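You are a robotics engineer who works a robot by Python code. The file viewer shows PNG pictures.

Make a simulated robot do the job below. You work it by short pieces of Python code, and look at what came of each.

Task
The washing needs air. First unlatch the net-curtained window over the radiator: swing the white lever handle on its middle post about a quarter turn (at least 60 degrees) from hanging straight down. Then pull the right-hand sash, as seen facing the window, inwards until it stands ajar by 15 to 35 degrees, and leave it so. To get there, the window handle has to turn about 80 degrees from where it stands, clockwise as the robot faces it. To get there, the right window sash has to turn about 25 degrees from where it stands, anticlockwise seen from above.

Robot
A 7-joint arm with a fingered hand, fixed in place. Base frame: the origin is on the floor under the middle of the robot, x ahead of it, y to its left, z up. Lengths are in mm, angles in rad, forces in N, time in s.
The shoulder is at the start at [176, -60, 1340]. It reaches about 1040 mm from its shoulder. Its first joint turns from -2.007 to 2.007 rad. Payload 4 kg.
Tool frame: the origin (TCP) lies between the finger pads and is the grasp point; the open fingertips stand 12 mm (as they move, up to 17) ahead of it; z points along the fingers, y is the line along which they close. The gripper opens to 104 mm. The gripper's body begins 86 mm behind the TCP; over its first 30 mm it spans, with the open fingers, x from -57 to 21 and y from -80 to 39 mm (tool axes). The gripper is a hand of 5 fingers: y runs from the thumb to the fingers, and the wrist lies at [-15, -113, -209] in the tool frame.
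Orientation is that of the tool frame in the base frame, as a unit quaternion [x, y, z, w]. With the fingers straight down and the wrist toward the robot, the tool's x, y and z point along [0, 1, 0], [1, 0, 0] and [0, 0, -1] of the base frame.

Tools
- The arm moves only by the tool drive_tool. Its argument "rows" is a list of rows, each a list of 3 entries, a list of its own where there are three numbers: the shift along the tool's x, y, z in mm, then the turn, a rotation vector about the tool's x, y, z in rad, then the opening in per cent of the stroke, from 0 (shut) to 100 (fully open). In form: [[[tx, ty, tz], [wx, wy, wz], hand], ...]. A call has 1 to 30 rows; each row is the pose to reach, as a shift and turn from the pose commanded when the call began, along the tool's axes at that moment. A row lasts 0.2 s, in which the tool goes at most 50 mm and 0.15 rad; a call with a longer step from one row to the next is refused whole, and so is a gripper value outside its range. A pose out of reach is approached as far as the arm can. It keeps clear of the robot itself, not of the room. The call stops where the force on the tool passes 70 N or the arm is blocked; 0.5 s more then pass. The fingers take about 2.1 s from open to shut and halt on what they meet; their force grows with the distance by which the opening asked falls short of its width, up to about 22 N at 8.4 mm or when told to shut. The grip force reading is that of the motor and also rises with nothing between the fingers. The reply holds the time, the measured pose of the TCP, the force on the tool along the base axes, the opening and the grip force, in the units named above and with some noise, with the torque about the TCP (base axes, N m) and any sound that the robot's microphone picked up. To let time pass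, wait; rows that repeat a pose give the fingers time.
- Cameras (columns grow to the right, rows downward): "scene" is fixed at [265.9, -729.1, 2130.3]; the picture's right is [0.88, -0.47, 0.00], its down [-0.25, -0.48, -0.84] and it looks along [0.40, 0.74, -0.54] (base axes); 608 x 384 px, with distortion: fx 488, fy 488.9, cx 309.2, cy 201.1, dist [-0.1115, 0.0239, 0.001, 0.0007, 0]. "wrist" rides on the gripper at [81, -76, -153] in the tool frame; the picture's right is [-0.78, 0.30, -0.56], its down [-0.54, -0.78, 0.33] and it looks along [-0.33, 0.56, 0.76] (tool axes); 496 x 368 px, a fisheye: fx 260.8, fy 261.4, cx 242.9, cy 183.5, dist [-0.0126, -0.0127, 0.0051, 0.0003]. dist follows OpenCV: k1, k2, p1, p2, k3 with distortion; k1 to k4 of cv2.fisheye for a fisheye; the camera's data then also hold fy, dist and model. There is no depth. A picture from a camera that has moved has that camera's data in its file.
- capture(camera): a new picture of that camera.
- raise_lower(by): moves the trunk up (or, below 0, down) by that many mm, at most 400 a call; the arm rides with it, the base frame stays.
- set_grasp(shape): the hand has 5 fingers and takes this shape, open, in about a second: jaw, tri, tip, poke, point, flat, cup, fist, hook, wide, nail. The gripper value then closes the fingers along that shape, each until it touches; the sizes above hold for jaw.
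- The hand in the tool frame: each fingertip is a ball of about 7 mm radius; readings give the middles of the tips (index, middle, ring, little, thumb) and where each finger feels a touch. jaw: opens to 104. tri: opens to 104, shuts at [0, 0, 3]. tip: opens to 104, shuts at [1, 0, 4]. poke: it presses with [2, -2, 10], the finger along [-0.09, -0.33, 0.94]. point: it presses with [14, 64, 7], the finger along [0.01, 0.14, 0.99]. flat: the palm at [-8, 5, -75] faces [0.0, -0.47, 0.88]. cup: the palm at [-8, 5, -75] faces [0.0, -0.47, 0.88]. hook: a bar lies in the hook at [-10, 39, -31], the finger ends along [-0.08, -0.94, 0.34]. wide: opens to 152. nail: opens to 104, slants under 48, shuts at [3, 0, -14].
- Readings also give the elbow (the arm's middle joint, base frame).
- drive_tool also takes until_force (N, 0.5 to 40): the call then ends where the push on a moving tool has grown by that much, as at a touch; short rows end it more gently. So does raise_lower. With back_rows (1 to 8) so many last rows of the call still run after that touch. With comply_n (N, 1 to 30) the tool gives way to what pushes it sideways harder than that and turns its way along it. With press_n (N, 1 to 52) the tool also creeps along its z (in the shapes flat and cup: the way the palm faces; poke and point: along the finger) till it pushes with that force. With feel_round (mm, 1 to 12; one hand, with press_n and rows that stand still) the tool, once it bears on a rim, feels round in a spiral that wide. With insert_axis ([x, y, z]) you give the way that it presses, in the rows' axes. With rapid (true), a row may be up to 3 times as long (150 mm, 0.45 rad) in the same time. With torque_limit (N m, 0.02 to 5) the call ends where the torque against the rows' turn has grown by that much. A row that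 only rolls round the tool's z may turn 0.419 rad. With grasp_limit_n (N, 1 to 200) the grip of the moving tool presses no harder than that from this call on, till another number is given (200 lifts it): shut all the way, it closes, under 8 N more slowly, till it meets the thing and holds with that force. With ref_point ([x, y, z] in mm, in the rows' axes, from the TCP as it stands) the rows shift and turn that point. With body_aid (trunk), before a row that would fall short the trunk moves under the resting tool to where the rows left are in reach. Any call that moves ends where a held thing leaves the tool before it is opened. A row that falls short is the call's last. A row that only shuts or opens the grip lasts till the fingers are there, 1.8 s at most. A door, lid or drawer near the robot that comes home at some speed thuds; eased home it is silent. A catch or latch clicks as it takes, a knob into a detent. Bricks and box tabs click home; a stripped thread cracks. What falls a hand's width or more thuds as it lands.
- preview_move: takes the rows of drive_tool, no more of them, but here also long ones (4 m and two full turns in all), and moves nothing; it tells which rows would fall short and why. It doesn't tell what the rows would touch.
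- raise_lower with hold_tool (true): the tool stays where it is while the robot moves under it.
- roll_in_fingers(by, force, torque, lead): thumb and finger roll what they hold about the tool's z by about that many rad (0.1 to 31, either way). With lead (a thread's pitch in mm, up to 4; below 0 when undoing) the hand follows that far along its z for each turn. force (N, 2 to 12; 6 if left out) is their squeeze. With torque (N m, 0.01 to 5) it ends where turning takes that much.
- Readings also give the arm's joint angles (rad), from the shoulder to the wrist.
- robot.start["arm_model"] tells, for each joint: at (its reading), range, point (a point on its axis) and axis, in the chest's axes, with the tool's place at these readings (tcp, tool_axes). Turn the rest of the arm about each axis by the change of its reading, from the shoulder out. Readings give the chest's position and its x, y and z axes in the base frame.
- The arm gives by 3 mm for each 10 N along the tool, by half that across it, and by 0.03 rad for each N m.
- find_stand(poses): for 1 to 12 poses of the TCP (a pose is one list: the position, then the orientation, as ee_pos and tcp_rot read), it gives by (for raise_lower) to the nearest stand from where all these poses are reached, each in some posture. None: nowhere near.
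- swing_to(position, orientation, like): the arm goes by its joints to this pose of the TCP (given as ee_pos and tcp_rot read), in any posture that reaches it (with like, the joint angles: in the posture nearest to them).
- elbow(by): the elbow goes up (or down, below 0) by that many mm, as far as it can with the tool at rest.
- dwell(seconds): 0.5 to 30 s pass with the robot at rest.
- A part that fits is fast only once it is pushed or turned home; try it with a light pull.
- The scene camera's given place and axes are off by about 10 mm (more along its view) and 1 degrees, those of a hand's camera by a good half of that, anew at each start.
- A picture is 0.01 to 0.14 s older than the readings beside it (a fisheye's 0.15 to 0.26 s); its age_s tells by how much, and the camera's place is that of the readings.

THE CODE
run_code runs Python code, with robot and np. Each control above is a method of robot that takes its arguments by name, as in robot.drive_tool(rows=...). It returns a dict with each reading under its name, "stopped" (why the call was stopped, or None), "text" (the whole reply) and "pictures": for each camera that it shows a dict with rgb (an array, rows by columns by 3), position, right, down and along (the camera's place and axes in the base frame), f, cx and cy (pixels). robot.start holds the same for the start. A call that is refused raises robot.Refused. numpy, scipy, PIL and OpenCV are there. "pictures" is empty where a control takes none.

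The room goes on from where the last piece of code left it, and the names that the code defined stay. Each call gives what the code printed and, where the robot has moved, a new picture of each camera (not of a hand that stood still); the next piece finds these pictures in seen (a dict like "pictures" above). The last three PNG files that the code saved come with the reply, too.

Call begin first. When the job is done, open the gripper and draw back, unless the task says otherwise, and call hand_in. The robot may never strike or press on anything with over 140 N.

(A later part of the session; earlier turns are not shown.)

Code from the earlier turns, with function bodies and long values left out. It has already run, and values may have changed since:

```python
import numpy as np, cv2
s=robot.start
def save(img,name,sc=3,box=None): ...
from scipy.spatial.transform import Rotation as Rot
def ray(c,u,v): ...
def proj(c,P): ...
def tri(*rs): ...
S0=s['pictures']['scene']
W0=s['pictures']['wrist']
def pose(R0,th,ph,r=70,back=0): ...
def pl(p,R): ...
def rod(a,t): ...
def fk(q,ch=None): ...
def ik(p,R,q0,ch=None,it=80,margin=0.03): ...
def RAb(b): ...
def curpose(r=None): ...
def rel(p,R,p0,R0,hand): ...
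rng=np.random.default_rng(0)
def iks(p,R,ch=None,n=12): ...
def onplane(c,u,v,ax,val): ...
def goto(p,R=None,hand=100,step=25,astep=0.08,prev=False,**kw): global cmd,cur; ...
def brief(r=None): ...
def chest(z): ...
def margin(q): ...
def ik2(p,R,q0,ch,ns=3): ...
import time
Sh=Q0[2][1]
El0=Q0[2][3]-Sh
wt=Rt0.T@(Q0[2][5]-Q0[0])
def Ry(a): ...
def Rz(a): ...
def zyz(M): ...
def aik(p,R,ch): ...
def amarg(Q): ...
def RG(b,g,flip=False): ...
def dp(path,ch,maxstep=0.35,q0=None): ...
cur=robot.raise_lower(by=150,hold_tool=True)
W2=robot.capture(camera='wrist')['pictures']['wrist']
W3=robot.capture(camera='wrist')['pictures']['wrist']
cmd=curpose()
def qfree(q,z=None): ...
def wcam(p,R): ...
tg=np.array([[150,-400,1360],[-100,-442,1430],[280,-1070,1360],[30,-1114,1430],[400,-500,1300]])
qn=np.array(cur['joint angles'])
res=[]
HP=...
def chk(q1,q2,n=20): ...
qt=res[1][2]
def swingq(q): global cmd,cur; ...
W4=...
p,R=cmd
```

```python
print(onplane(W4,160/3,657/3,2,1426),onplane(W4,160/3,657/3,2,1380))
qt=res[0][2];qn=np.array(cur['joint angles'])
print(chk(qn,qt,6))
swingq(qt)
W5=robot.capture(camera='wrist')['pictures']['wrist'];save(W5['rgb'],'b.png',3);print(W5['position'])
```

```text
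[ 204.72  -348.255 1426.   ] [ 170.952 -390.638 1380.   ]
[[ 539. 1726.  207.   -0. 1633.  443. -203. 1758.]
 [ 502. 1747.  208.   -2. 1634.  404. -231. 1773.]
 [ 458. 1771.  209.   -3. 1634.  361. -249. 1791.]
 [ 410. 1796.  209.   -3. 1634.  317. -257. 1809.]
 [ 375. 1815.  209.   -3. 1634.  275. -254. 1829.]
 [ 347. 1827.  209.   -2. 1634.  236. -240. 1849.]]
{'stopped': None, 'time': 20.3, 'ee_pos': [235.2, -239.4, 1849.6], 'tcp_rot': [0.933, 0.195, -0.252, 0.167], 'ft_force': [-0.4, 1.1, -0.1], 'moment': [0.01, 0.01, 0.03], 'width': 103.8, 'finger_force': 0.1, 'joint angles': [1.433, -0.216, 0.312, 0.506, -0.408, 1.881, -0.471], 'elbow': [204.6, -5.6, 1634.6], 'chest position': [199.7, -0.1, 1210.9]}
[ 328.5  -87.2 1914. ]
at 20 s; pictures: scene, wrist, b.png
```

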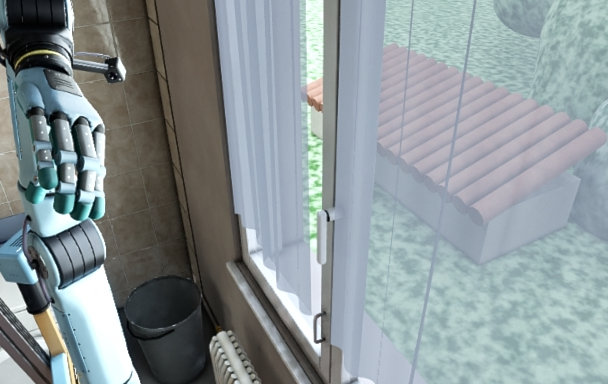

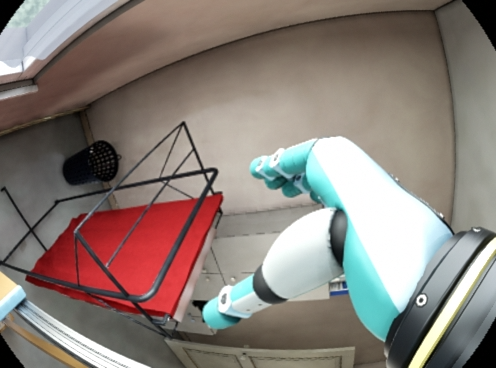

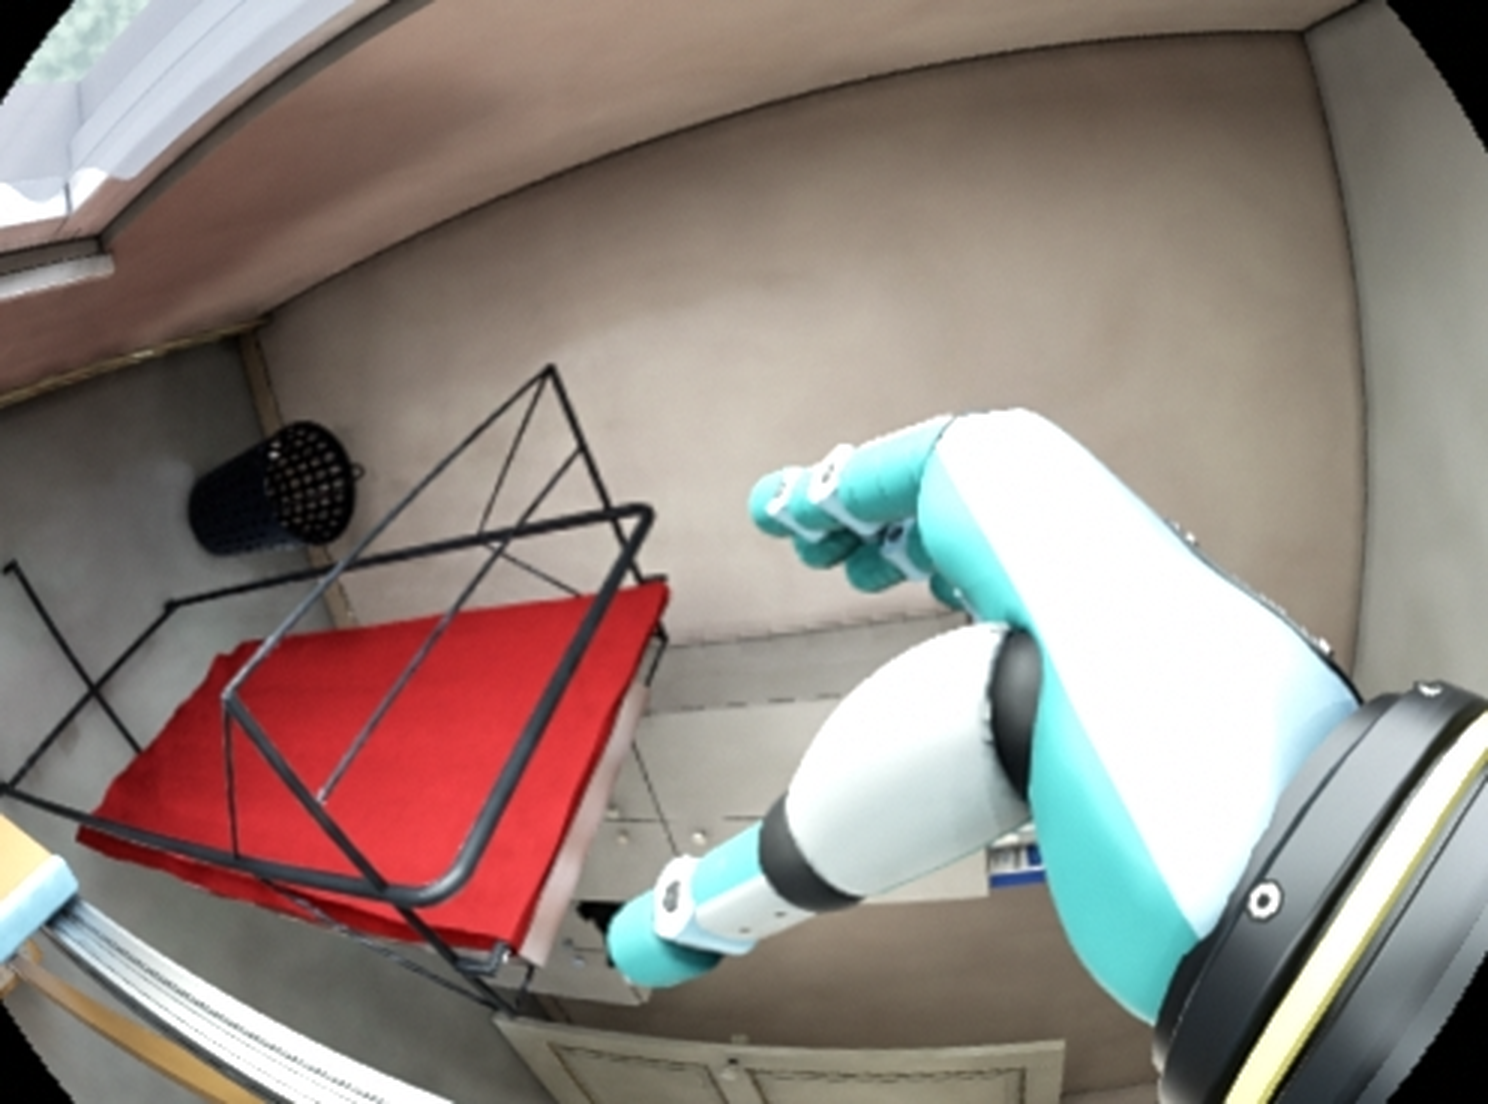

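```python
def T(*a): return tri(*[ray(c,u/3,v/3) for c,u,v in a])
rk={}
rk['wn']=T((W4,160,657),(W5,229,697))
rk['wf']=T((W4,580,605),(W5,551,368),(W2,1053,342))
rk['tn']=T((W4,175,912),(W5,440,893))
rk['tf']=T((W4,533,762),(W5,648,513),(W2,1177,437))
rk['strut']=T((W4,35,678),(W5,236,856))
rk['cloth']=T((W4,160,972),(W5,515,955))
rk['wmid']=T((W4,143,773),(W5,322,800))
rk['foot']=T((W4,158,368),(W5,170,605),(W2,705,652))
for k,v in rk.items():print(k,v)
print('frame corner',T((W4,420,125),(W5,103,240)),T((W4,400,158),(W5,112,270),(W3,493,712)))
print('curtain corner',T((W4,487,125),(W3,505,645)))
```

```text
wn (array([ 158.166, -405.636, 1362.988]), [0.7, 0.7])
wf (array([  283.978, -1087.804,  1362.128]), [9.9, 3.9, 9.0])
tn (array([ -59.018, -443.428, 1451.465]), [8.0, 8.0])
tf (array([   40.045, -1104.018,  1437.65 ]), [10.9, 4.5, 6.8])
strut (array([ -59.702, -442.493, 1129.582]), [5.6, 5.6])
cloth (array([-223.596, -507.335, 1414.851]), [4.4, 4.4])
wmid (array([  33.812, -438.394, 1364.629]), [0.5, 0.5])
foot (array([   44.926, -1112.93 ,    42.416]), [11.7, 6.8, 17.8])
frame corner (array([ 747.914, -800.475,  784.205]), [1.1, 1.1]) (array([ 670.875, -759.583,  849.948]), [2.4, 4.7, 6.0])
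curtain corner (array([ 652.061, -474.222, 1283.784]), [5.6, 5.6])
at 20 s; pictures: none, as the robot has not moved
```

```python
RACK=[(np.array(a,float),np.array(b,float)) for a,b in [((158,-406,1363),(284,-1088,1362)),((158,-406,1363),(-230,-490,1363)),((158,-406,1363),(-60,-442,1130)),((-60,-443,1451),(40,-1104,1445)),((-60,-443,1451),(-90,-442,0))]]
RP=np.vstack([a+(b-a)*np.linspace(0,1,25)[:,None] for a,b in RACK])
def segd(A,B,P):
    # A,B (n,3); P (m,3) -> min distance (n,)
    d=B-A;t=np.clip(((P[None]-A[:,None])*d[:,None]).sum(2)/(d*d).sum(1)[:,None],0,1)
    return np.linalg.norm(A[:,None]+t[...,None]*d[:,None]-P[None],axis=2).min(1)
def free_uv(uv):
    return np.minimum.reduce([uv[:,0]-25,uv[:,1]-25,340-uv[:,1],np.maximum(200-uv[:,0],np.maximum(130-uv[:,1],np.minimum(245-uv[:,0],260-uv[:,1]))),440-uv[:,0],240-np.hypot(uv[:,0]-243,uv[:,1]-183)]).min()
tg=np.array([[712,-20,1562],[668,-20,1562],[668,-20,1445.]])
res=[]
for i in range(60000):
    q=np.array([rng.uniform(-0.8,1.2),rng.uniform(-0.25,0.3),rng.uniform(-0.8,0.8),rng.uniform(1.0,2.0),rng.uniform(-1.5,1.5),rng.uniform(0.3,1.9),rng.uniform(-2,2)])
    p,R,pts,_=qfree(q)
    H=p+HP@R.T
    if H[:,0].max()>630 or pts[5][0]>580 or p[0]<400 or p[1]<-300:continue
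    c=wcam(p,R);uv=proj(c,tg);m=free_uv(uv)
    if m<10:continue
    res.append((np.linalg.norm(c['position']-tg[1]),m,q,p,uv,c['position']))
print(len(res))
for name,f in (('left',lambda c:c[1]>110),('right',lambda c:c[1]<-170),('mid',lambda c:abs(c[1]+20)<50)):
    rr=sorted([r for r in res if f(r[5])],key=lambda r:r[0])
    for r in rr[:3]:print(name,round(r[0]),r[2],r[3].round(),r[5].round(),r[4].round().tolist())
```

```text
509
left 253 [-0.55  -0.088  0.192  1.639 -1.238  1.771  1.742] [ 599.   27. 1580.] [ 590.  196. 1669.] [[166.0, 155.0], [197.0, 181.0], [154.0, 257.0]]
left 257 [-0.089 -0.214  0.542  1.793 -1.18   1.596  0.292] [ 541.  -23. 1571.] [ 481.  156. 1548.] [[286.0, 79.0], [277.0, 104.0], [169.0, 66.0]]
left 259 [-0.295 -0.114  0.341  1.491 -0.83   1.76   1.393] [ 564.   43. 1564.] [ 577.  185. 1691.] [[209.0, 79.0], [229.0, 112.0], [171.0, 169.0]]
right 206 [ 0.314 -0.204 -0.198  1.986  1.209  1.685  1.628] [ 577.  -19. 1555.] [ 588. -210. 1552.] [[84.0, 196.0], [128.0, 210.0], [170.0, 75.0]]
right 216 [ 0.612 -0.211  0.202  1.592  0.605  1.672  1.789] [ 585.  -39. 1562.] [ 600. -180. 1689.] [[97.0, 217.0], [142.0, 227.0], [179.0, 151.0]]
right 218 [ 0.355 -0.211 -0.133  1.683  0.853  1.844  1.202] [ 526.  -22. 1590.] [ 582. -172. 1694.] [[98.0, 56.0], [130.0, 85.0], [206.0, 47.0]]
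mid 240 [ 0.256 -0.225  0.159  1.362  0.067  1.78   1.246] [ 528.  -26. 1599.] [ 576.  -35. 1783.] [[108.0, 74.0], [133.0, 105.0], [159.0, 127.0]]
mid 244 [ 0.449 -0.162  0.574  1.268 -0.346  1.88   1.905] [ 558.  -34. 1610.] [ 598.  -16. 1795.] [[74.0, 207.0], [115.0, 219.0], [138.0, 227.0]]
mid 246 [ 0.033 -0.13   0.256  1.267 -0.632  1.852  1.691] [ 566.  -76. 1626.] [ 607.   -8. 1800.] [[64.0, 235.0], [102.0, 257.0], [120.0, 271.0]]
at 20 s; pictures: none, as the robot has not moved
```

```python
qa=np.array([0.256,-0.225,0.159,1.362,0.067,1.78,1.246])
qb=np.array([0.355,-0.211,-0.133,1.683,0.853,1.844,1.202])
qc=np.array([0.314,-0.204,-0.198,1.986,1.209,1.685,1.628])
qn=np.array(cur['joint angles'])
print(chk(qn,qa,8));print(chk(qa,qb,5));print(chk(qb,qc,5))
assert chk(qn,qa)[:,0].max()<640
swingq(qa)
V1=robot.capture(camera='wrist')['pictures']['wrist'];save(V1['rgb'],'a.png',3)
swingq(qb)
V2=robot.capture(camera='wrist')['pictures']['wrist'];save(V2['rgb'],'b.png',3)
```

```text
[[ 347. 1827.  204.   -5. 1634.  235. -240. 1849.]
 [ 383. 1797.  194.   -5. 1634.  294. -251. 1818.]
 [ 422. 1767.  184.   -7. 1634.  353. -245. 1785.]
 [ 465. 1738.  174.  -10. 1634.  409. -223. 1750.]
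 [ 510. 1699.  165.  -15. 1634.  457. -186. 1714.]
 [ 545. 1652.  158.  -22. 1633.  494. -139. 1676.]
 [ 572. 1604.  151.  -30. 1633.  518.  -84. 1638.]
 [ 597. 1556.  146.  -39. 1633.  528.  -25. 1599.]]
[[ 597. 1556.  146.  -39. 1633.  528.  -25. 1599.]
 [ 606. 1529.  148.  -41. 1634.  525.  -19. 1582.]
 [ 610. 1516.  149.  -44. 1634.  523.  -14. 1575.]
 [ 610. 1510.  150.  -45. 1634.  523.  -14. 1579.]
 [ 605. 1510.  150.  -47. 1634.  525.  -22. 1590.]]
[[ 605. 1510.  150.  -47. 1634.  525.  -22. 1590.]
 [ 611. 1499.  150.  -49. 1634.  539.  -18. 1583.]
 [ 614. 1491.  151.  -50. 1634.  552.  -16. 1574.]
 [ 613. 1476.  151.  -51. 1634.  565.  -17. 1565.]
 [ 607. 1462.  151.  -53. 1634.  577.  -19. 1555.]]
{'stopped': None, 'time': 23.9, 'ee_pos': [526.7, -25.1, 1599.4], 'tcp_rot': [0.938, 0.151, 0.065, -0.305], 'ft_force': [0.2, 0.1, 0.6], 'moment': [-0.02, 0.0, 0.04], 'width': 103.8, 'finger_force': 0.0, 'joint angles': [0.279, -0.229, 0.175, 1.365, 0.073, 1.782, 1.243], 'elbow': [145.1, -37.1, 1633.1], 'chest position': [199.7, -0.1, 1211.2]}
{'stopped': None, 'time': 25.8, 'ee_pos': [525.2, -22.0, 1590.0], 'tcp_rot': [0.726, 0.056, 0.089, -0.68], 'ft_force': [0.2, 0.9, 0.0], 'moment': [0.03, 0.01, -0.01], 'width': 103.9, 'finger_force': 0.0, 'joint angles': [0.335, -0.215, -0.148, 1.686, 0.852, 1.841, 1.204], 'elbow': [149.4, -49.4, 1634.0], 'chest position': [199.7, -0.3, 1211.2]}
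at 26 s; pictures: scene, wrist, a.png, b.png
```

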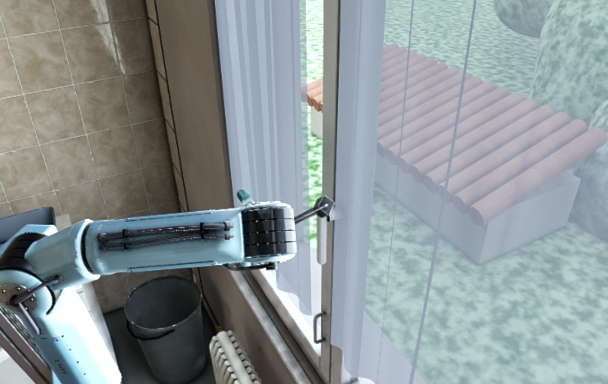

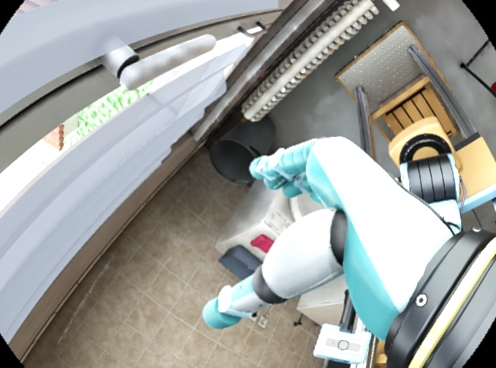

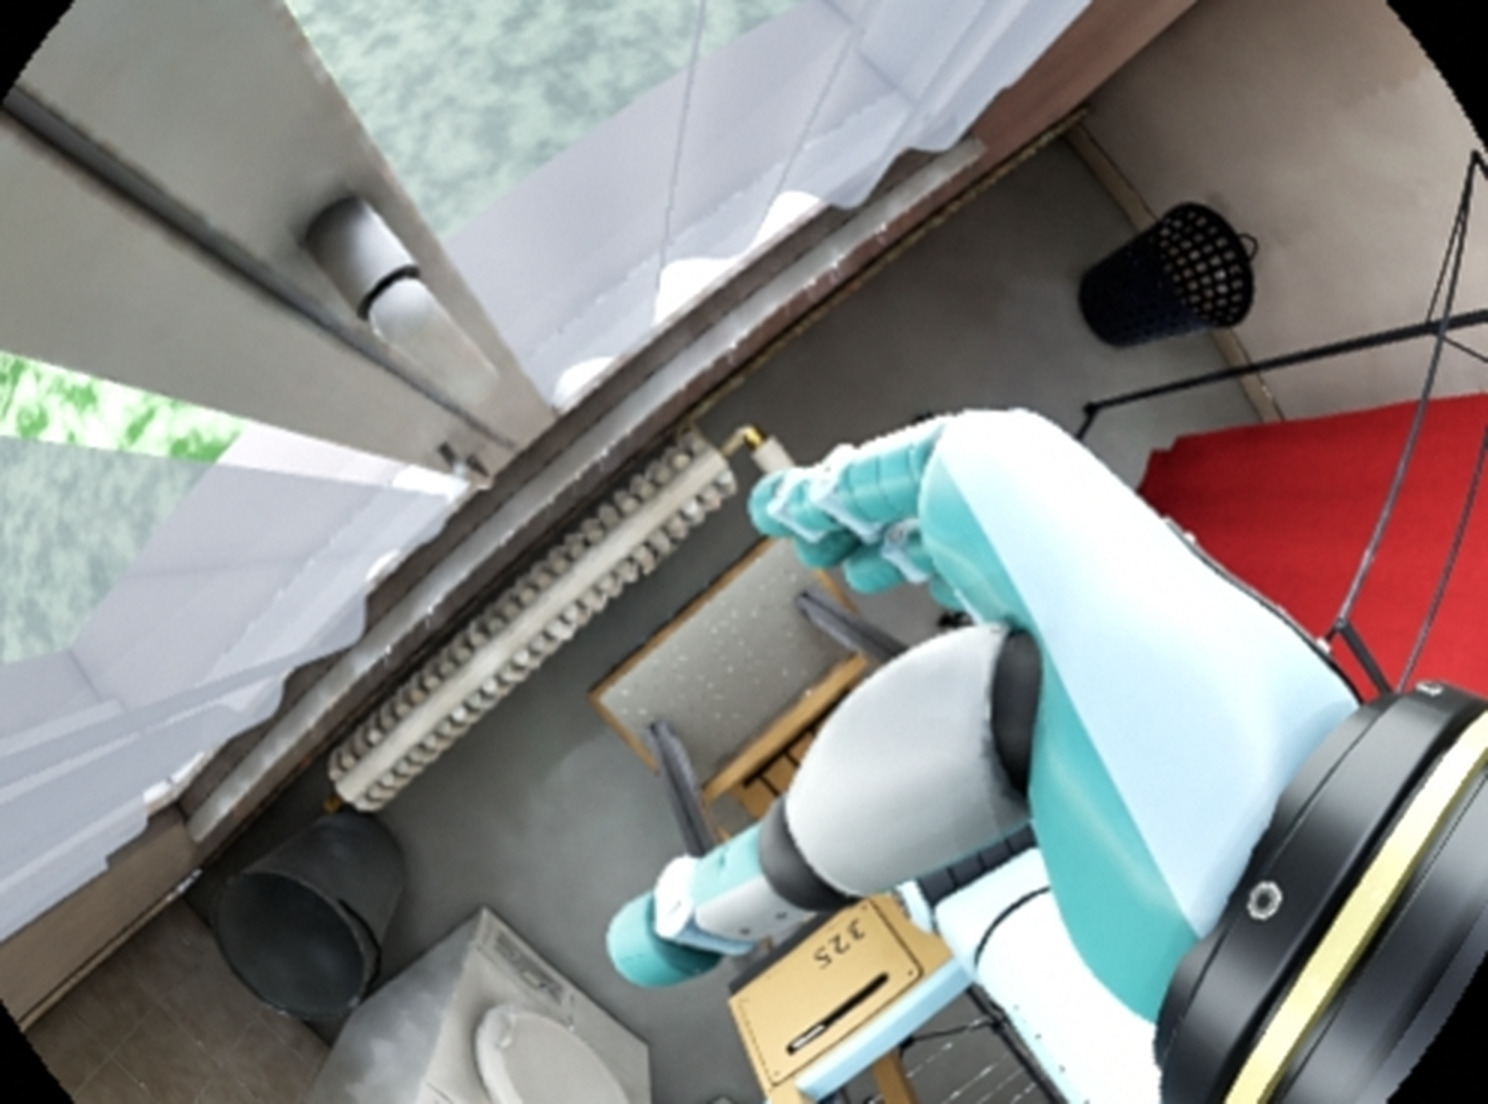

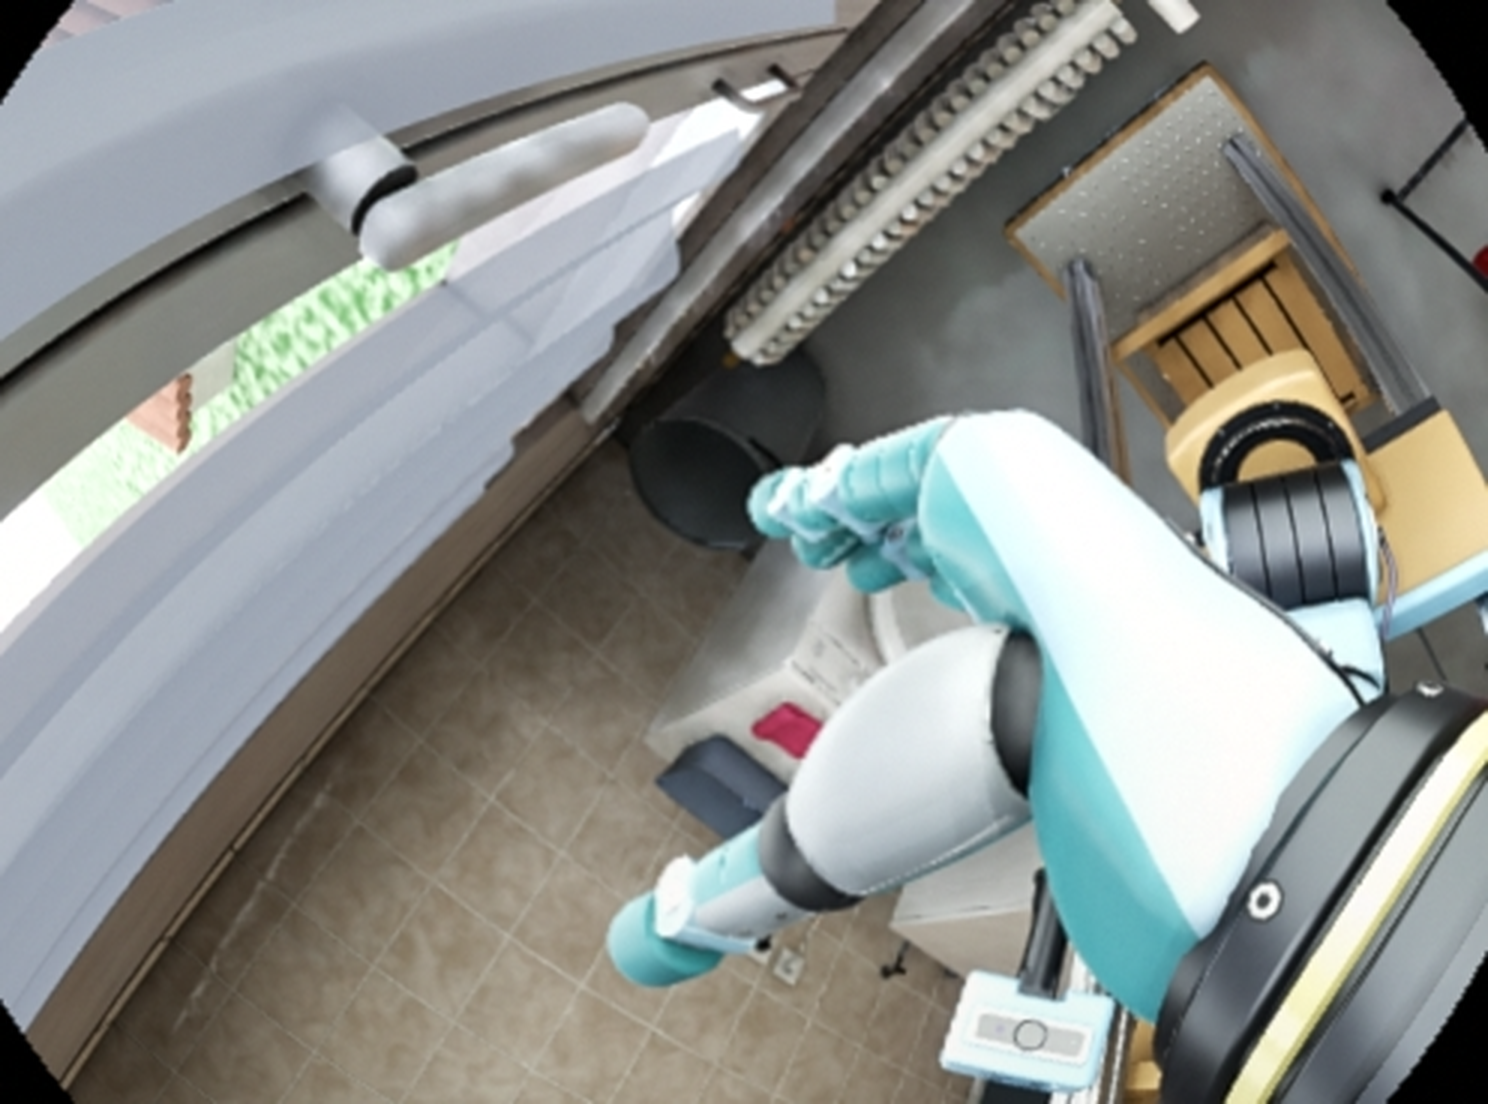

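```python
print('top',T((V1,402,312),(V2,395,235),(W2,203,490)))
print('tip',T((V1,474,380),(V2,625,127),(W2,210,592)))
print('base',T((V1,338,232),(V2,325,140),(W2,140,410)))
print('pull top',T((V1,443,447),(V2,718,88),(W2,138,692),(W0,480,657)))
print('sill L',T((V1,198,842),(V2,588,420),(W0,30,468)))
print('sill R',T((V1,985,152),(W4,400,158),(W5,112,270),(W3,493,712),(W2,600,410)))
print('head',tri(ray(V2,1030/3,1033/3),ray(seen['scene'],20,255)))
qd=np.array([-0.295,-0.114,0.341,1.491,-0.83,1.76,1.393])
qn=np.array(cur['joint angles'])
print(chk(qn,qd,10))
```

```text
top (array([ 669.198,  -23.426, 1556.612]), [3.2, 0.9, 2.4])
tip (array([ 670.059,  -21.931, 1435.432]), [3.4, 0.9, 3.0])
base (array([ 712.359,  -23.749, 1547.932]), [4.1, 0.9, 3.6])
pull top (array([ 707.07 ,   35.961, 1218.411]), [3.8, 1.7, 3.0, 1.5])
sill L (array([659.058, 687.02 , 922.833]), [5.0, 3.5, 1.6])
sill R (array([ 656.326, -721.394,  890.619]), [21.4, 8.8, 14.9, 5.8, 3.8])
head (array([  94.398,  202.195, 1518.299]), [4.5, 4.5])
[[ 603. 1510.  148.  -49. 1634.  524.  -21. 1591.]
 [ 620. 1491.  153.  -51. 1635.  520.   -4. 1558.]
 [ 631. 1467.  158.  -53. 1635.  516.    5. 1531.]
 [ 637. 1451.  162.  -55. 1636.  514.    9. 1511.]
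 [ 639. 1446.  167.  -55. 1636.  515.    9. 1499.]
 [ 638. 1451.  171.  -56. 1637.  519.    9. 1495.]
 [ 634. 1466.  175.  -55. 1637.  528.   10. 1500.]
 [ 626. 1492.  179.  -54. 1637.  540.   15. 1514.]
 [ 617. 1525.  182.  -52. 1637.  553.   26. 1535.]
 [ 623. 1542.  185.  -50. 1637.  564.   43. 1564.]]
at 26 s; pictures: none, as the robot has not moved
```

```python
print(chk(qa,qd,10)[:,0])
assert chk(qa,qd)[:,0].max()<632
swingq(qa);swingq(qd)
V3=robot.capture(camera='wrist')['pictures']['wrist'];save(V3['rgb'],'b.png',3)
```

```text
[597. 606. 612. 616. 618. 618. 616. 615. 619. 623.]
{'stopped': None, 'time': 27.5, 'ee_pos': [528.8, -25.1, 1598.8], 'tcp_rot': [0.939, 0.151, 0.067, -0.302], 'ft_force': [0.2, 0.0, -0.4], 'moment': [0.01, 0.02, 0.01], 'width': 103.9, 'finger_force': 0.1, 'joint angles': [0.258, -0.229, 0.161, 1.365, 0.065, 1.778, 1.248], 'elbow': [144.1, -38.8, 1632.8], 'chest position': [199.7, -0.1, 1211.2]}
{'stopped': None, 'time': 29.5, 'ee_pos': [564.7, 43.5, 1564.3], 'tcp_rot': [0.947, 0.304, -0.002, 0.106], 'ft_force': [1.0, -0.3, -0.2], 'moment': [-0.02, -0.01, -0.04], 'width': 103.9, 'finger_force': 0.0, 'joint angles': [-0.201, -0.122, 0.422, 1.492, -0.815, 1.749, 1.384], 'elbow': [179.1, -45.7, 1638.6], 'chest position': [199.8, 0.1, 1211.1]}
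at 30 s; pictures: scene, wrist, b.png
```

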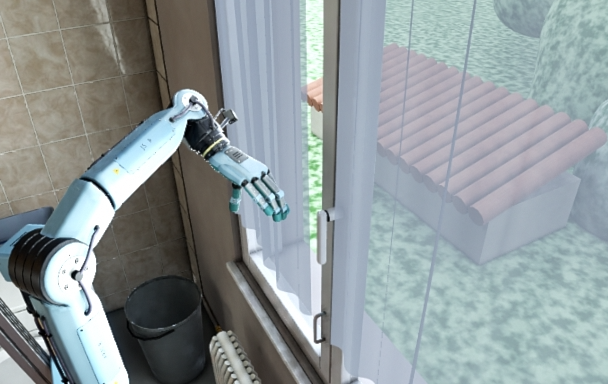

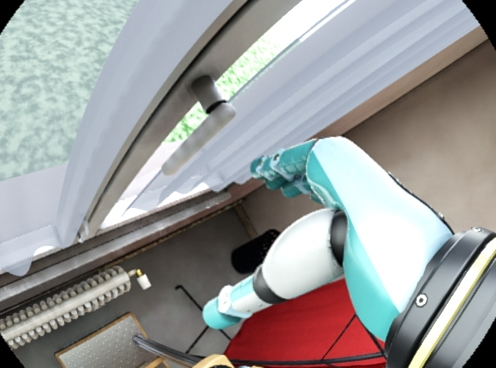

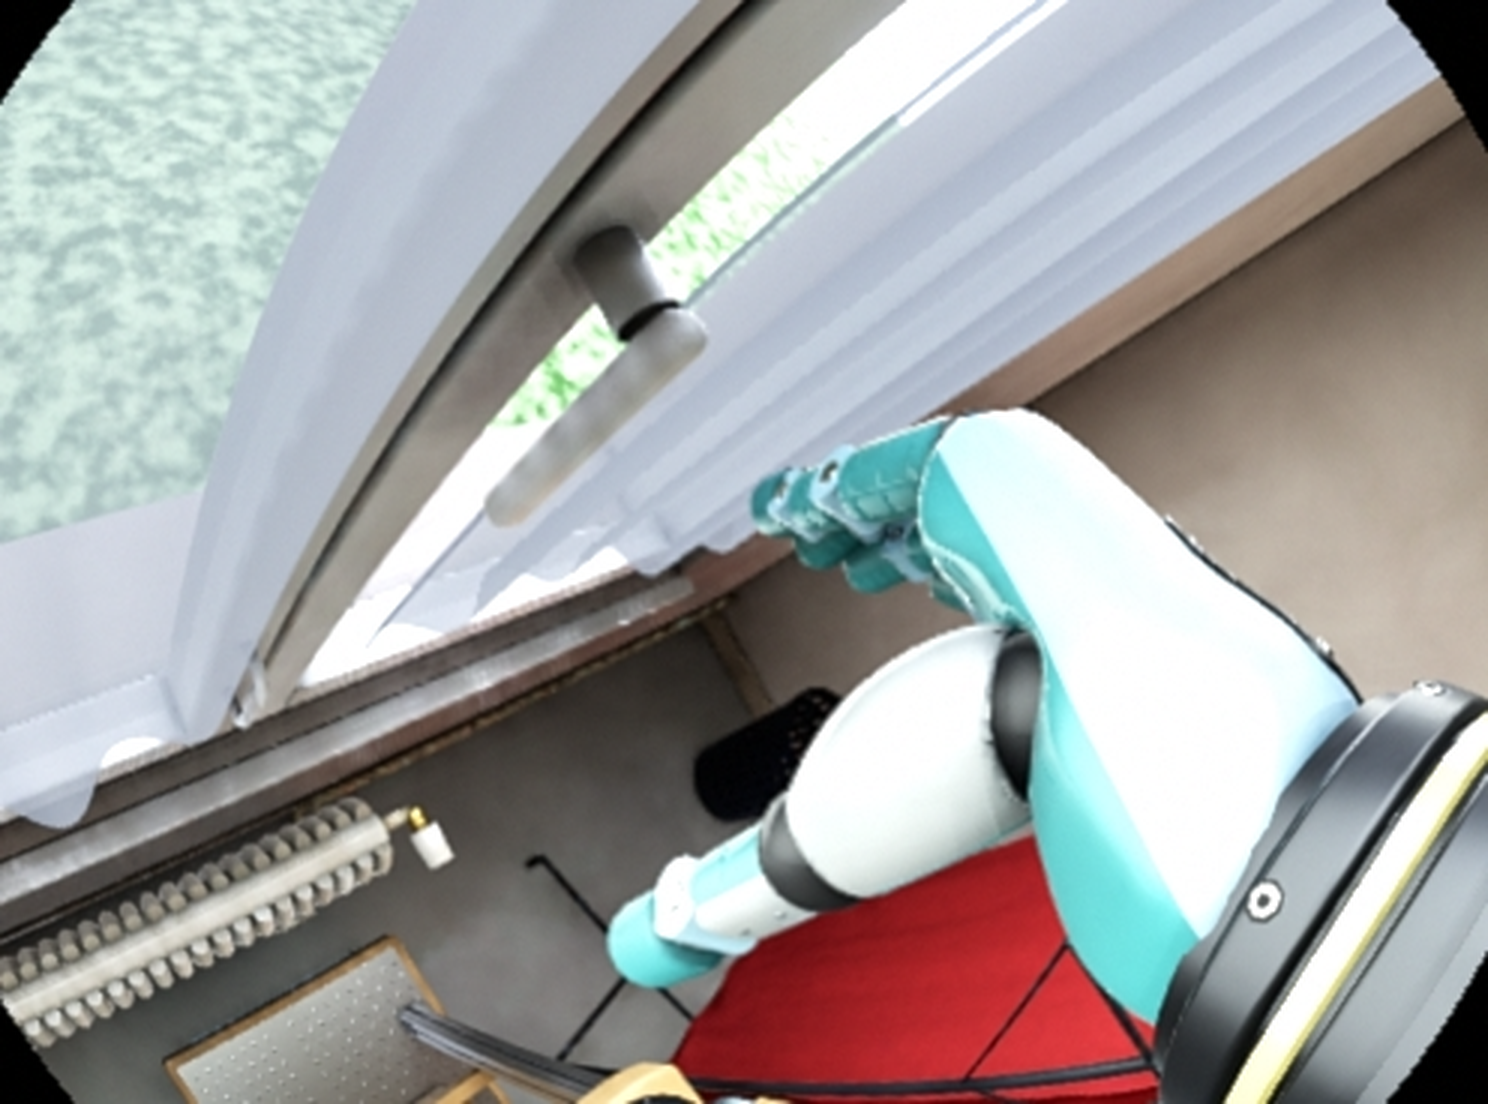

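```python
from scipy.optimize import least_squares
obs={
'top':[(V1,402,312),(V2,395,235),(W2,203,490),(V3,677,335),(W0,692,636)],
'tip':[(V1,474,380),(V2,625,127),(W2,210,592),(V3,510,502),(W0,611,680)],
'base':[(V1,338,232),(V2,325,140),(W2,140,410),(V3,603,255),(W0,710,585)],
'ring':[(V1,388,292),(V2,384,205),(W2,186,475),(V3,650,322),(W0,694,624)],
'pull':[(V1,443,447),(V2,718,88),(W2,138,692),(W0,478,657)],
'sillL':[(V1,198,842),(V2,588,420),(W0,30,468)],
'sillR':[(V1,985,152),(W4,400,158),(W5,112,270),(W3,493,712),(W2,600,410),(V3,693,590)],
'wn':[(W4,160,657),(W5,229,697),(V1,1340,628)],
'wf':[(W4,580,605),(W5,551,368),(W2,1053,342),(V1,1477,157)],
'foot1':[(W0,555,1028),(W2,545,682),(W3,440,991),(W4,101,200),(W5,10,567),(V3,535,860)],
'foot2':[(W4,158,368),(W5,170,605),(W2,705,652),(V1,1090,408)],
'valve':[(W0,500,888),(W2,394,698),(W3,255,998),(V1,752,435),(V3,415,815)],
'baseFL':[(W0,195,838),(W2,268,990),(V1,590,695),(V2,1005,232),(V3,165,1060)],
'baseFR':[(W0,412,955),(W2,425,797),(V2,1206,64),(V3,392,937)],
}
def corr(c,x):
    c=dict(c);B=np.stack([c['right'],c['down'],c['along']],1)
    c['position']=c['position']+B@x[:3];B=B@Rot.from_rotvec(x[3:6]).as_matrix()
    c['right'],c['down'],c['along']=B.T;return c
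names=list(obs)
x0=np.r_[np.zeros(6),np.concatenate([T(*obs[n])[0] for n in names])]
def f(x):
    r=[x[:3]/5*0.7,x[3:6]/0.01*0.7]
    for i,n in enumerate(names):
        for c,u,v in obs[n]: r.append(proj(corr(c,x),x[6+3*i:9+3*i])[0]-(np.array([u,v])/3-0.5))
    return np.concatenate(r)
sol=least_squares(f,x0,loss='soft_l1',x_scale=np.r_[np.ones(3),np.ones(3)*0.003,np.ones(3*len(names))])
XC=sol.x[:6];print(XC,np.sqrt(np.mean(sol.fun**2)))
G={n:sol.x[6+3*i:9+3*i] for i,n in enumerate(names)}
for n in names:print(n,G[n])
def ray2(c,u,v,sc=3): return ray(corr(c,XC),u/sc-0.5,v/sc-0.5)
def onp(c,u,v,ax,val,sc=3):
    o,d=ray2(c,u,v,sc);return o+d*(val-o[ax])/d[ax]
print('width',np.linalg.norm(G['top']-V2['position'])*(66/3/261),np.linalg.norm(G['top']-V3['position'])*(58/3/261))
print('gap',onp(V1,200,240,0,712),onp(V2,150,285,0,712),onp(V3,560,215,0,712),'stile R edge',onp(V1,400,190,0,712),'stile L edge',onp(V1,200,405,0,712))
print('curtain R bottom corner',tri(ray2(V2,835,22),ray(S0,260+428/6,180+990/6)),onp(V2,300,172,1,-70),onp(V2,300,172,0,680))
print('hinge corner',onp(W4,420,125,0,712),onp(W5,103,240,0,712),onp(V1,180,805,0,712))
```

```text
[-0.996  0.591 -4.377  0.008  0.002 -0.007] 1.1915477706042121
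top [ 673.974  -22.613 1556.87 ]
tip [ 674.255  -23.458 1436.599]
base [ 719.043  -23.011 1547.636]
ring [ 685.099  -22.399 1550.836]
pull [ 716.047   38.164 1202.949]
sillL [663.862 705.55  897.939]
sillR [ 668.678 -732.418  878.761]
wn [ 161.511 -398.131 1366.572]
wf [  292.949 -1080.447  1365.758]
foot1 [ 328.588 -728.56    11.646]
foot2 [   51.146 -1112.223    41.558]
valve [ 568.357 -258.911  629.135]
baseFL [374.04  270.199 196.559]
baseFR [ 381.29  -266.857  184.203]
width 18.66219798720922 19.66276010938199
gap [ 712.       8.237 1605.117] [ 712.      -8.669 1614.246] [ 712.      21.255 1572.633] stile R edge [ 712.     -43.819 1546.412] stile L edge [ 712.      59.316 1534.506]
curtain R bottom corner (array([ 684.934,  -54.398, 1209.017]), [0.9, 0.9]) [ 671.444  -70.    1604.056] [ 680.     -59.909 1595.223]
hinge corner [ 712.    -686.214  909.609] [ 712.    -721.572  896.186] [712.    691.739 896.795]
at 30 s; pictures: none, as the robot has not moved
```

```python
piv=np.array([673,-23,1549.]);hinge=np.array([712,-670,0.])
RP=RP+[3,7,3]
def elb(Q,ch):
    M=Rot.from_euler('ZYZ',Q[:,:3]*[-1,1,1]).as_matrix()
    return ch[0]+Sh+M@El0
def sashd(P,ph):
    # distance in front of the curtain plane (right sash turned by ph, left sash shut)
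    P=np.atleast_2d(P);L=(P-hinge)@Rz(np.radians(ph))+hinge
    def boxd(L,x0,x1,y0,y1):
        dx=np.maximum(x0-L[:,0],L[:,0]-x1);dy=np.maximum(y0-L[:,1],L[:,1]-y1)
        return np.hypot(np.maximum(dx,0),np.maximum(dy,0))+np.minimum(np.maximum(dx,dy),0)
    return np.minimum.reduce([boxd(L,717,770,-700,8),boxd(L,672,770,-700,-60),boxd(P,717,1770,8,900),boxd(P,672,1770,75,900)])
HB=np.array([[6,17,3,8],[-11,17,4,8],[-27,18,0,8],[-42,20,-12,8],[0,-17,3,8],[10,38,-25,10],[-42,38,-35,10],[10,40,-65,14],[-42,40,-70,14],[-15,0,-100,30],[-40,0,-100,18],[0,-40,-40,14],[-5,-50,-90,20],[-15,-70,-150,42],[-15,-113,-209,52],[81,-76,-153,28]],float)
def handclear(p,R,ph): return (sashd(p+HB[:,:3]@R.T,ph)-HB[:,3]).min()
def states(P,ph,ch):
    Q=aik(*P,ch)
    if Q is None:return None
    Q=Q.reshape(-1,7);m=amarg(Q);k=m>0.0;Q=Q[k];m=m[k]
    if len(Q)==0:return None
    E=elb(Q,ch);w=P[0]+P[1]@wt;n=len(Q);S=np.tile(ch[0]+Sh,(n,1));W=np.tile(w,(n,1))
    OB=np.vstack([RP,ch[0]+[[-105,202,307],[-105,160,307],[-105,240,307],[-120,200,200]]])
    cl=np.minimum(segd(S,E,OB),segd(E,W,OB))-70
    cl=np.minimum(cl,sashd(E,ph)-70)
    return Q,np.minimum(m,cl/400),E,cl
def dp2(path,ch,maxstep=0.4):
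    prevQ=None
    for P,ph in path:
        st=states(P,ph,ch)
        if st is None:return -9,None
        Q,m,E,cl=st
        if prevQ is None: sc=m;hist=[(Q,None)]
        else:
            D=np.abs(Q[:,None]-prevQ[None]).max(2)
            C=np.where(D<maxstep,np.minimum(sc[None,:],m[:,None])-0.003*D,-9)
            j=C.argmax(1);sc=C.max(1);hist.append((Q,j))
        prevQ=Q
        if sc.max()<0:return -9,None
    i=sc.argmax();best=sc[i];qs=[]
    for Q,j in hist[::-1]:
        qs.append(Q[i])
        if j is not None:i=j[i]
    return best,np.array(qs[::-1])
t0=time.time();out=[]
for flip in (False,True):
  for b in range(-90,91,15):
    for g in range(-90,91,15):
      R0=RG(b,g,flip)
      hc=handclear(*pose(R0,88,0,r=65),0)
      if hc<0:continue
      for z in (1370,1290,1210,1130,1050,970,890,810):
        ch=chest(z)
        st=states(pose(R0,88,23,r=65),23,ch)
        if st is None or st[1].max()<0.04:continue
        sc,qs=dp2([(pose(R0,88,ph,r=65),ph) for ph in np.linspace(23,0,11)],ch)
        if sc>0: out.append((sc,flip,b,g,z,hc,qs))
print(time.time()-t0,len(out))
out.sort(key=lambda o:-o[0])
for o in out[:45]:print('%.2f'%o[0],o[1:5],round(o[5]),elb(o[6][[-1,0]],chest(o[4])).round().tolist(),o[6][0].round(2))
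```

```text
1.001502513885498 9
0.16 (False, 45, 45, 810) 4 [[335.0, -78.0, 1229.0], [220.0, -88.0, 1234.0]] [ 0.04 -0.15 -0.86  0.67  1.79  1.83 -0.03]
0.11 (False, -30, 45, 1130) 5 [[367.0, -405.0, 1327.0], [214.0, -478.0, 1206.0]] [ 1.63  1.46  2.45  2.45 -1.38 -0.67  0.36]
0.10 (False, -30, 45, 1050) 5 [[556.0, 184.0, 1170.0], [549.0, 122.0, 1264.0]] [-0.58  1.12 -2.46  2.29 -2.16  1.9  -0.06]
0.06 (False, 60, 30, 890) 6 [[307.0, -62.0, 1312.0], [174.0, -62.0, 1309.0]] [ 0.23 -0.25 -0.52  0.8   1.31  1.93 -0.18]
0.05 (True, -45, -60, 810) 10 [[312.0, -75.0, 1233.0], [185.0, -106.0, 1227.0]] [-0.24 -0.26 -0.79  0.81  1.47  1.94  1.81]
0.05 (False, 30, 45, 810) 8 [[263.0, -40.0, 1236.0], [215.0, -18.0, 1232.0]] [ 0.92 -0.23 -0.24  1.02  2.14  1.86 -0.29]
0.05 (False, -15, 45, 1130) 19 [[310.0, -394.0, 1375.0], [144.0, -468.0, 1227.0]] [ 1.8   1.42  2.52  2.44 -1.37 -0.53  0.66]
0.04 (True, -30, -45, 810) 8 [[312.0, -63.0, 1233.0], [180.0, -104.0, 1227.0]] [-0.21 -0.27 -0.75  0.7  -1.82 -1.94 -0.94]
0.04 (True, -60, -60, 810) 3 [[263.0, -61.0, 1236.0], [179.0, -41.0, 1228.0]] [ 0.43 -0.27 -0.44  1.09  1.82  1.96  1.51]
at 30 s; pictures: none, as the robot has not moved
```

```python
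t0=time.time()
for g in (-20,0,20,35):
  for b in (15,25,35,45,55):
    R0=RG(b,g);line=''
    for z in range(750,911,20):
        ch=chest(z)
        ms=[]
        for P,ph in [(pose(R0,0,0,r=65),0)]+[(pose(R0,86,ph,r=65),ph) for ph in (0,8,16,24)]:
            st=states(P,ph,ch);ms.append(-9 if st is None else st[1].max())
        line+=' '+''.join('#' if x>0.12 else '+' if x>0.02 else '.' for x in ms)
    print('g%4d b%3d hc%3d'%(g,b,handclear(*pose(R0,86,0,r=65),0)),line)
print(list(range(750,911,20)))
```

```text
g -20 b 15 hc  5  .#+.. .#... .#... .#... .#... .+... .+... .+... .+...
g -20 b 25 hc  2  ..#++ .#+.. .#+.. .#... .#... .#... .#... .+... .+...
g -20 b 35 hc  2  ..... ...## ..#++ .#+.. .#+.. .#... .#... .#... .#...
g -20 b 45 hc -2  +.... +.... ..... ...## ..#++ .##.. .#+.. .#+.. .#...
g -20 b 55 hc-14  #.... +.... +.... +.... +.... +..#+ +.#+. +##.. +#+..
g   0 b 15 hc 14  ##..+ +#... ++... ++... ..... ..... ..... ..... .....
g   0 b 25 hc 10  ###+# +#+.+ +#..+ .#... .+... .+... ..... ..... .....
g   0 b 35 hc 10  #.... #..#. +.#+# +#+.+ .#... .#... .+... .+... .+...
g   0 b 45 hc 10  #.... #.... #.... +..#. +.#.+ +#+.+ .#... .#... .#...
g   0 b 55 hc  4  #.... #.... #.... #.... #.... #..#. +.#++ +#+.. +#+..
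g  20 b 15 hc 17  .#+.+ .#..+ .+... #+... #.... #.... +.... +.... +....
g  20 b 25 hc 17  .##+# .#++# ##..+ #+..+ #+... #+... +.... +.... .....
g  20 b 35 hc 17  ..... ..##. ###+# ##+++ ##..+ ##... ++... ++... +....
g  20 b 45 hc 16  ..... ..... ..... #.##. ###++ ##+.+ ##+.. +#... ++...
g  20 b 55 hc 13  ..... ..... ..... #.... #.... #.##+ ###++ ##+.+ ##+..
g  35 b 15 hc 16  .#++# .#+.+ .#..+ .+... .+... #+... #+... #+... #+...
g  35 b 25 hc 14  .#### .##+# .#+++ .#+.+ .+... #+... #+... #+... #+...
g  35 b 35 hc 12  ..... ..### .#### .#+++ .#+.+ ##..+ #+... #+... #+...
g  35 b 45 hc 10  ..... ..... ..... ..### .###+ ##+++ ##+.+ ##... #+...
g  35 b 55 hc  5  ..... ..... ..... ..... ...#. ..##+ ###++ ##+++ ##+..
[750, 770, 790, 810, 830, 850, 870, 890, 910]
at 30 s; pictures: none, as the robot has not moved
```

```python
for b,g,z in ((40,25,810),(40,25,820),(40,30,810),(40,35,810),(45,25,830),(45,35,830),(35,25,790),(35,30,790)):
    R0=RG(b,g);ch=chest(z)
    turn=[(pose(R0,0,0,r=72,back=bk),0) for bk in (60,30)]+[(pose(R0,th,0,r=72),0) for th in range(0,86,12)]
    pull=[(pose(R0,85,ph,r=72),ph) for ph in np.arange(0,24.1,1.5)]
    a=dp2(turn,ch);c=dp2(pull,ch);d=dp2(turn+pull,ch)
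    print(b,g,z,'%.2f %.2f %.2f'%(a[0],c[0],d[0]))
    if (b,g,z)==(40,25,820):
        print(a[1]);print(c[1])
```

```text
40 25 810 -9.00 0.09 -9.00
40 25 820 0.17 0.05 0.05
[[-0.441 -0.144  0.     0.743 -0.428  1.369 -1.047]
 [-0.372 -0.082  0.     0.684 -0.363  1.352 -1.082]
 [-0.321 -0.009  0.     0.602 -0.314  1.35  -1.113]
 [-0.29   0.019  0.     0.534 -0.212  1.368 -0.958]
 [-0.253  0.042  0.     0.476 -0.109  1.371 -0.799]
 [-0.212  0.056  0.     0.44  -0.009  1.354 -0.635]
 [-0.17   0.055  0.     0.437  0.088  1.312 -0.472]
 [-0.127  0.039  0.     0.469  0.179  1.245 -0.311]
 [-0.085  0.013  0.     0.523  0.263  1.16  -0.156]
 [-0.048 -0.017  0.     0.59   0.338  1.065 -0.004]]
[[ 1.099 -0.042  1.01   0.596  0.498  1.074 -0.037]
 [ 1.14  -0.112  0.815  0.645  0.789  1.129 -0.137]
 [ 1.075 -0.149  0.641  0.684  0.932  1.175 -0.192]
 [ 1.092 -0.184  0.537  0.716  1.078  1.234 -0.241]
 [ 1.052 -0.205  0.43   0.743  1.162  1.283 -0.273]
 [ 1.059 -0.226  0.352  0.764  1.26   1.342 -0.301]
 [ 1.006 -0.237  0.261  0.781  1.309  1.386 -0.319]
 [ 1.    -0.248  0.191  0.793  1.379  1.442 -0.335]
 [ 0.935 -0.253  0.105  0.801  1.408  1.482 -0.344]
 [ 0.906 -0.257  0.033  0.806  1.456  1.531 -0.352]
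 [ 0.994 -0.258  0.     0.806  1.576  1.614 -0.357]
 [ 0.972 -0.254 -0.069  0.803  1.628  1.666 -0.355]
 [ 0.921 -0.248 -0.149  0.796  1.664  1.71  -0.351]
 [ 0.931 -0.237 -0.212  0.785  1.742  1.772 -0.341]
 [ 0.895 -0.225 -0.294  0.77   1.797  1.821 -0.329]
 [ 0.921 -0.203 -0.36   0.75   1.9    1.885 -0.306]
 [ 0.901 -0.18  -0.452  0.726  1.989  1.938 -0.279]]
40 30 810 -9.00 0.11 -9.00
40 35 810 -9.00 0.12 -9.00
45 25 830 -9.00 0.09 -9.00
45 35 830 -9.00 0.11 -9.00
35 25 790 -9.00 0.10 -9.00
35 30 790 -9.00 0.11 -9.00
at 30 s; pictures: none, as the robot has not moved
```

```python
qt=np.array([-0.441,-0.13,0.,0.72,-0.428,1.369,-1.047])
qn=np.array(cur['joint angles'])
print(chk(qn,qt,12))
```

```text
[[ 621. 1542.  181.  -47. 1637.  563.   45. 1565.]
 [ 633. 1565.  181.  -48. 1637.  565.   47. 1585.]
 [ 641. 1589.  181.  -50. 1637.  566.   48. 1607.]
 [ 644. 1614.  182.  -52. 1637.  567.   46. 1631.]
 [ 643. 1640.  182.  -54. 1637.  568.   42. 1656.]
 [ 639. 1667.  182.  -55. 1637.  569.   36. 1683.]
 [ 637. 1694.  183.  -57. 1637.  570.   29. 1711.]
 [ 640. 1724.  183.  -59. 1637.  570.   20. 1740.]
 [ 638. 1756.  184.  -61. 1637.  570.   11. 1771.]
 [ 632. 1790.  184.  -63. 1637.  568.    0. 1803.]
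 [ 622. 1828.  185.  -64. 1637.  564.  -11. 1837.]
 [ 608. 1840.  185.  -66. 1637.  558.  -22. 1872.]]
at 30 s; pictures: none, as the robot has not moved
```

```python
qm=(qn*0.75+qt*0.25);qm[0]=-0.2;qm[1]=-0.25;qm[2]=0.25
qm2=(qn*0.35+qt*0.65);qm2[0]=-0.3;qm2[1]=-0.24;qm2[2]=0.1
print(chk(qn,qm,6)[:,0],chk(qm,qm2,6)[:,0],chk(qm2,qt,6)[:,0])
swingq(qm);swingq(qm2);swingq(qt)
cur=robot.raise_lower(by=-200);brief();cmd=curpose()
```

```text
[621. 619. 616. 610. 602. 593.] [593. 594. 592. 588. 586. 583.] [583. 590. 598. 604. 607. 608.]
{'stopped': None, 'time': 31.0, 'ee_pos': [523.9, -14.6, 1669.9], 'tcp_rot': [0.876, 0.467, -0.011, 0.12], 'ft_force': [-0.4, 0.2, -0.5], 'moment': [-0.02, 0.0, -0.01], 'width': 103.9, 'finger_force': 0.0, 'joint angles': [-0.201, -0.251, 0.25, 1.297, -0.714, 1.656, 0.773], 'elbow': [128.8, -64.0, 1632.4], 'chest position': [199.7, -0.0, 1211.0]}
{'stopped': None, 'time': 32.9, 'ee_pos': [516.9, -41.2, 1782.9], 'tcp_rot': [0.615, 0.729, -0.085, 0.29], 'ft_force': [-0.3, -0.4, 0.1], 'moment': [0.0, -0.01, 0.02], 'width': 103.9, 'finger_force': 0.2, 'joint angles': [-0.312, -0.241, 0.096, 0.99, -0.571, 1.504, -0.192], 'elbow': [140.0, -77.2, 1635.6], 'chest position': [199.6, -0.1, 1211.2]}
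{'stopped': None, 'time': 34.6, 'ee_pos': [558.2, -21.6, 1872.0], 'tcp_rot': [0.288, 0.792, -0.184, 0.507], 'ft_force': [0.6, 0.2, -0.2], 'moment': [0.01, 0.0, 0.0], 'width': 103.9, 'finger_force': 0.1, 'joint angles': [-0.466, -0.129, -0.014, 0.716, -0.438, 1.375, -1.047], 'elbow': [186.5, -69.0, 1639.6], 'chest position': [199.7, -0.1, 1211.2]}
{'stopped': None, 'time': 37.6, 'ee_pos': [557.4, -22.6, 1673.3], 'tcp_rot': [0.289, 0.792, -0.183, 0.506], 'ft_force': [-0.6, -0.1, 0.1], 'moment': [0.01, 0.02, 0.0], 'width': 103.9, 'finger_force': 0.0, 'joint angles': [-0.237, -0.201, 0.154, 0.768, -0.361, 1.386, -1.061], 'elbow': [187.1, -66.9, 1434.9], 'chest position': [236.4, -0.6, 1011.0]}
at 38 s; pictures: scene, wrist
```

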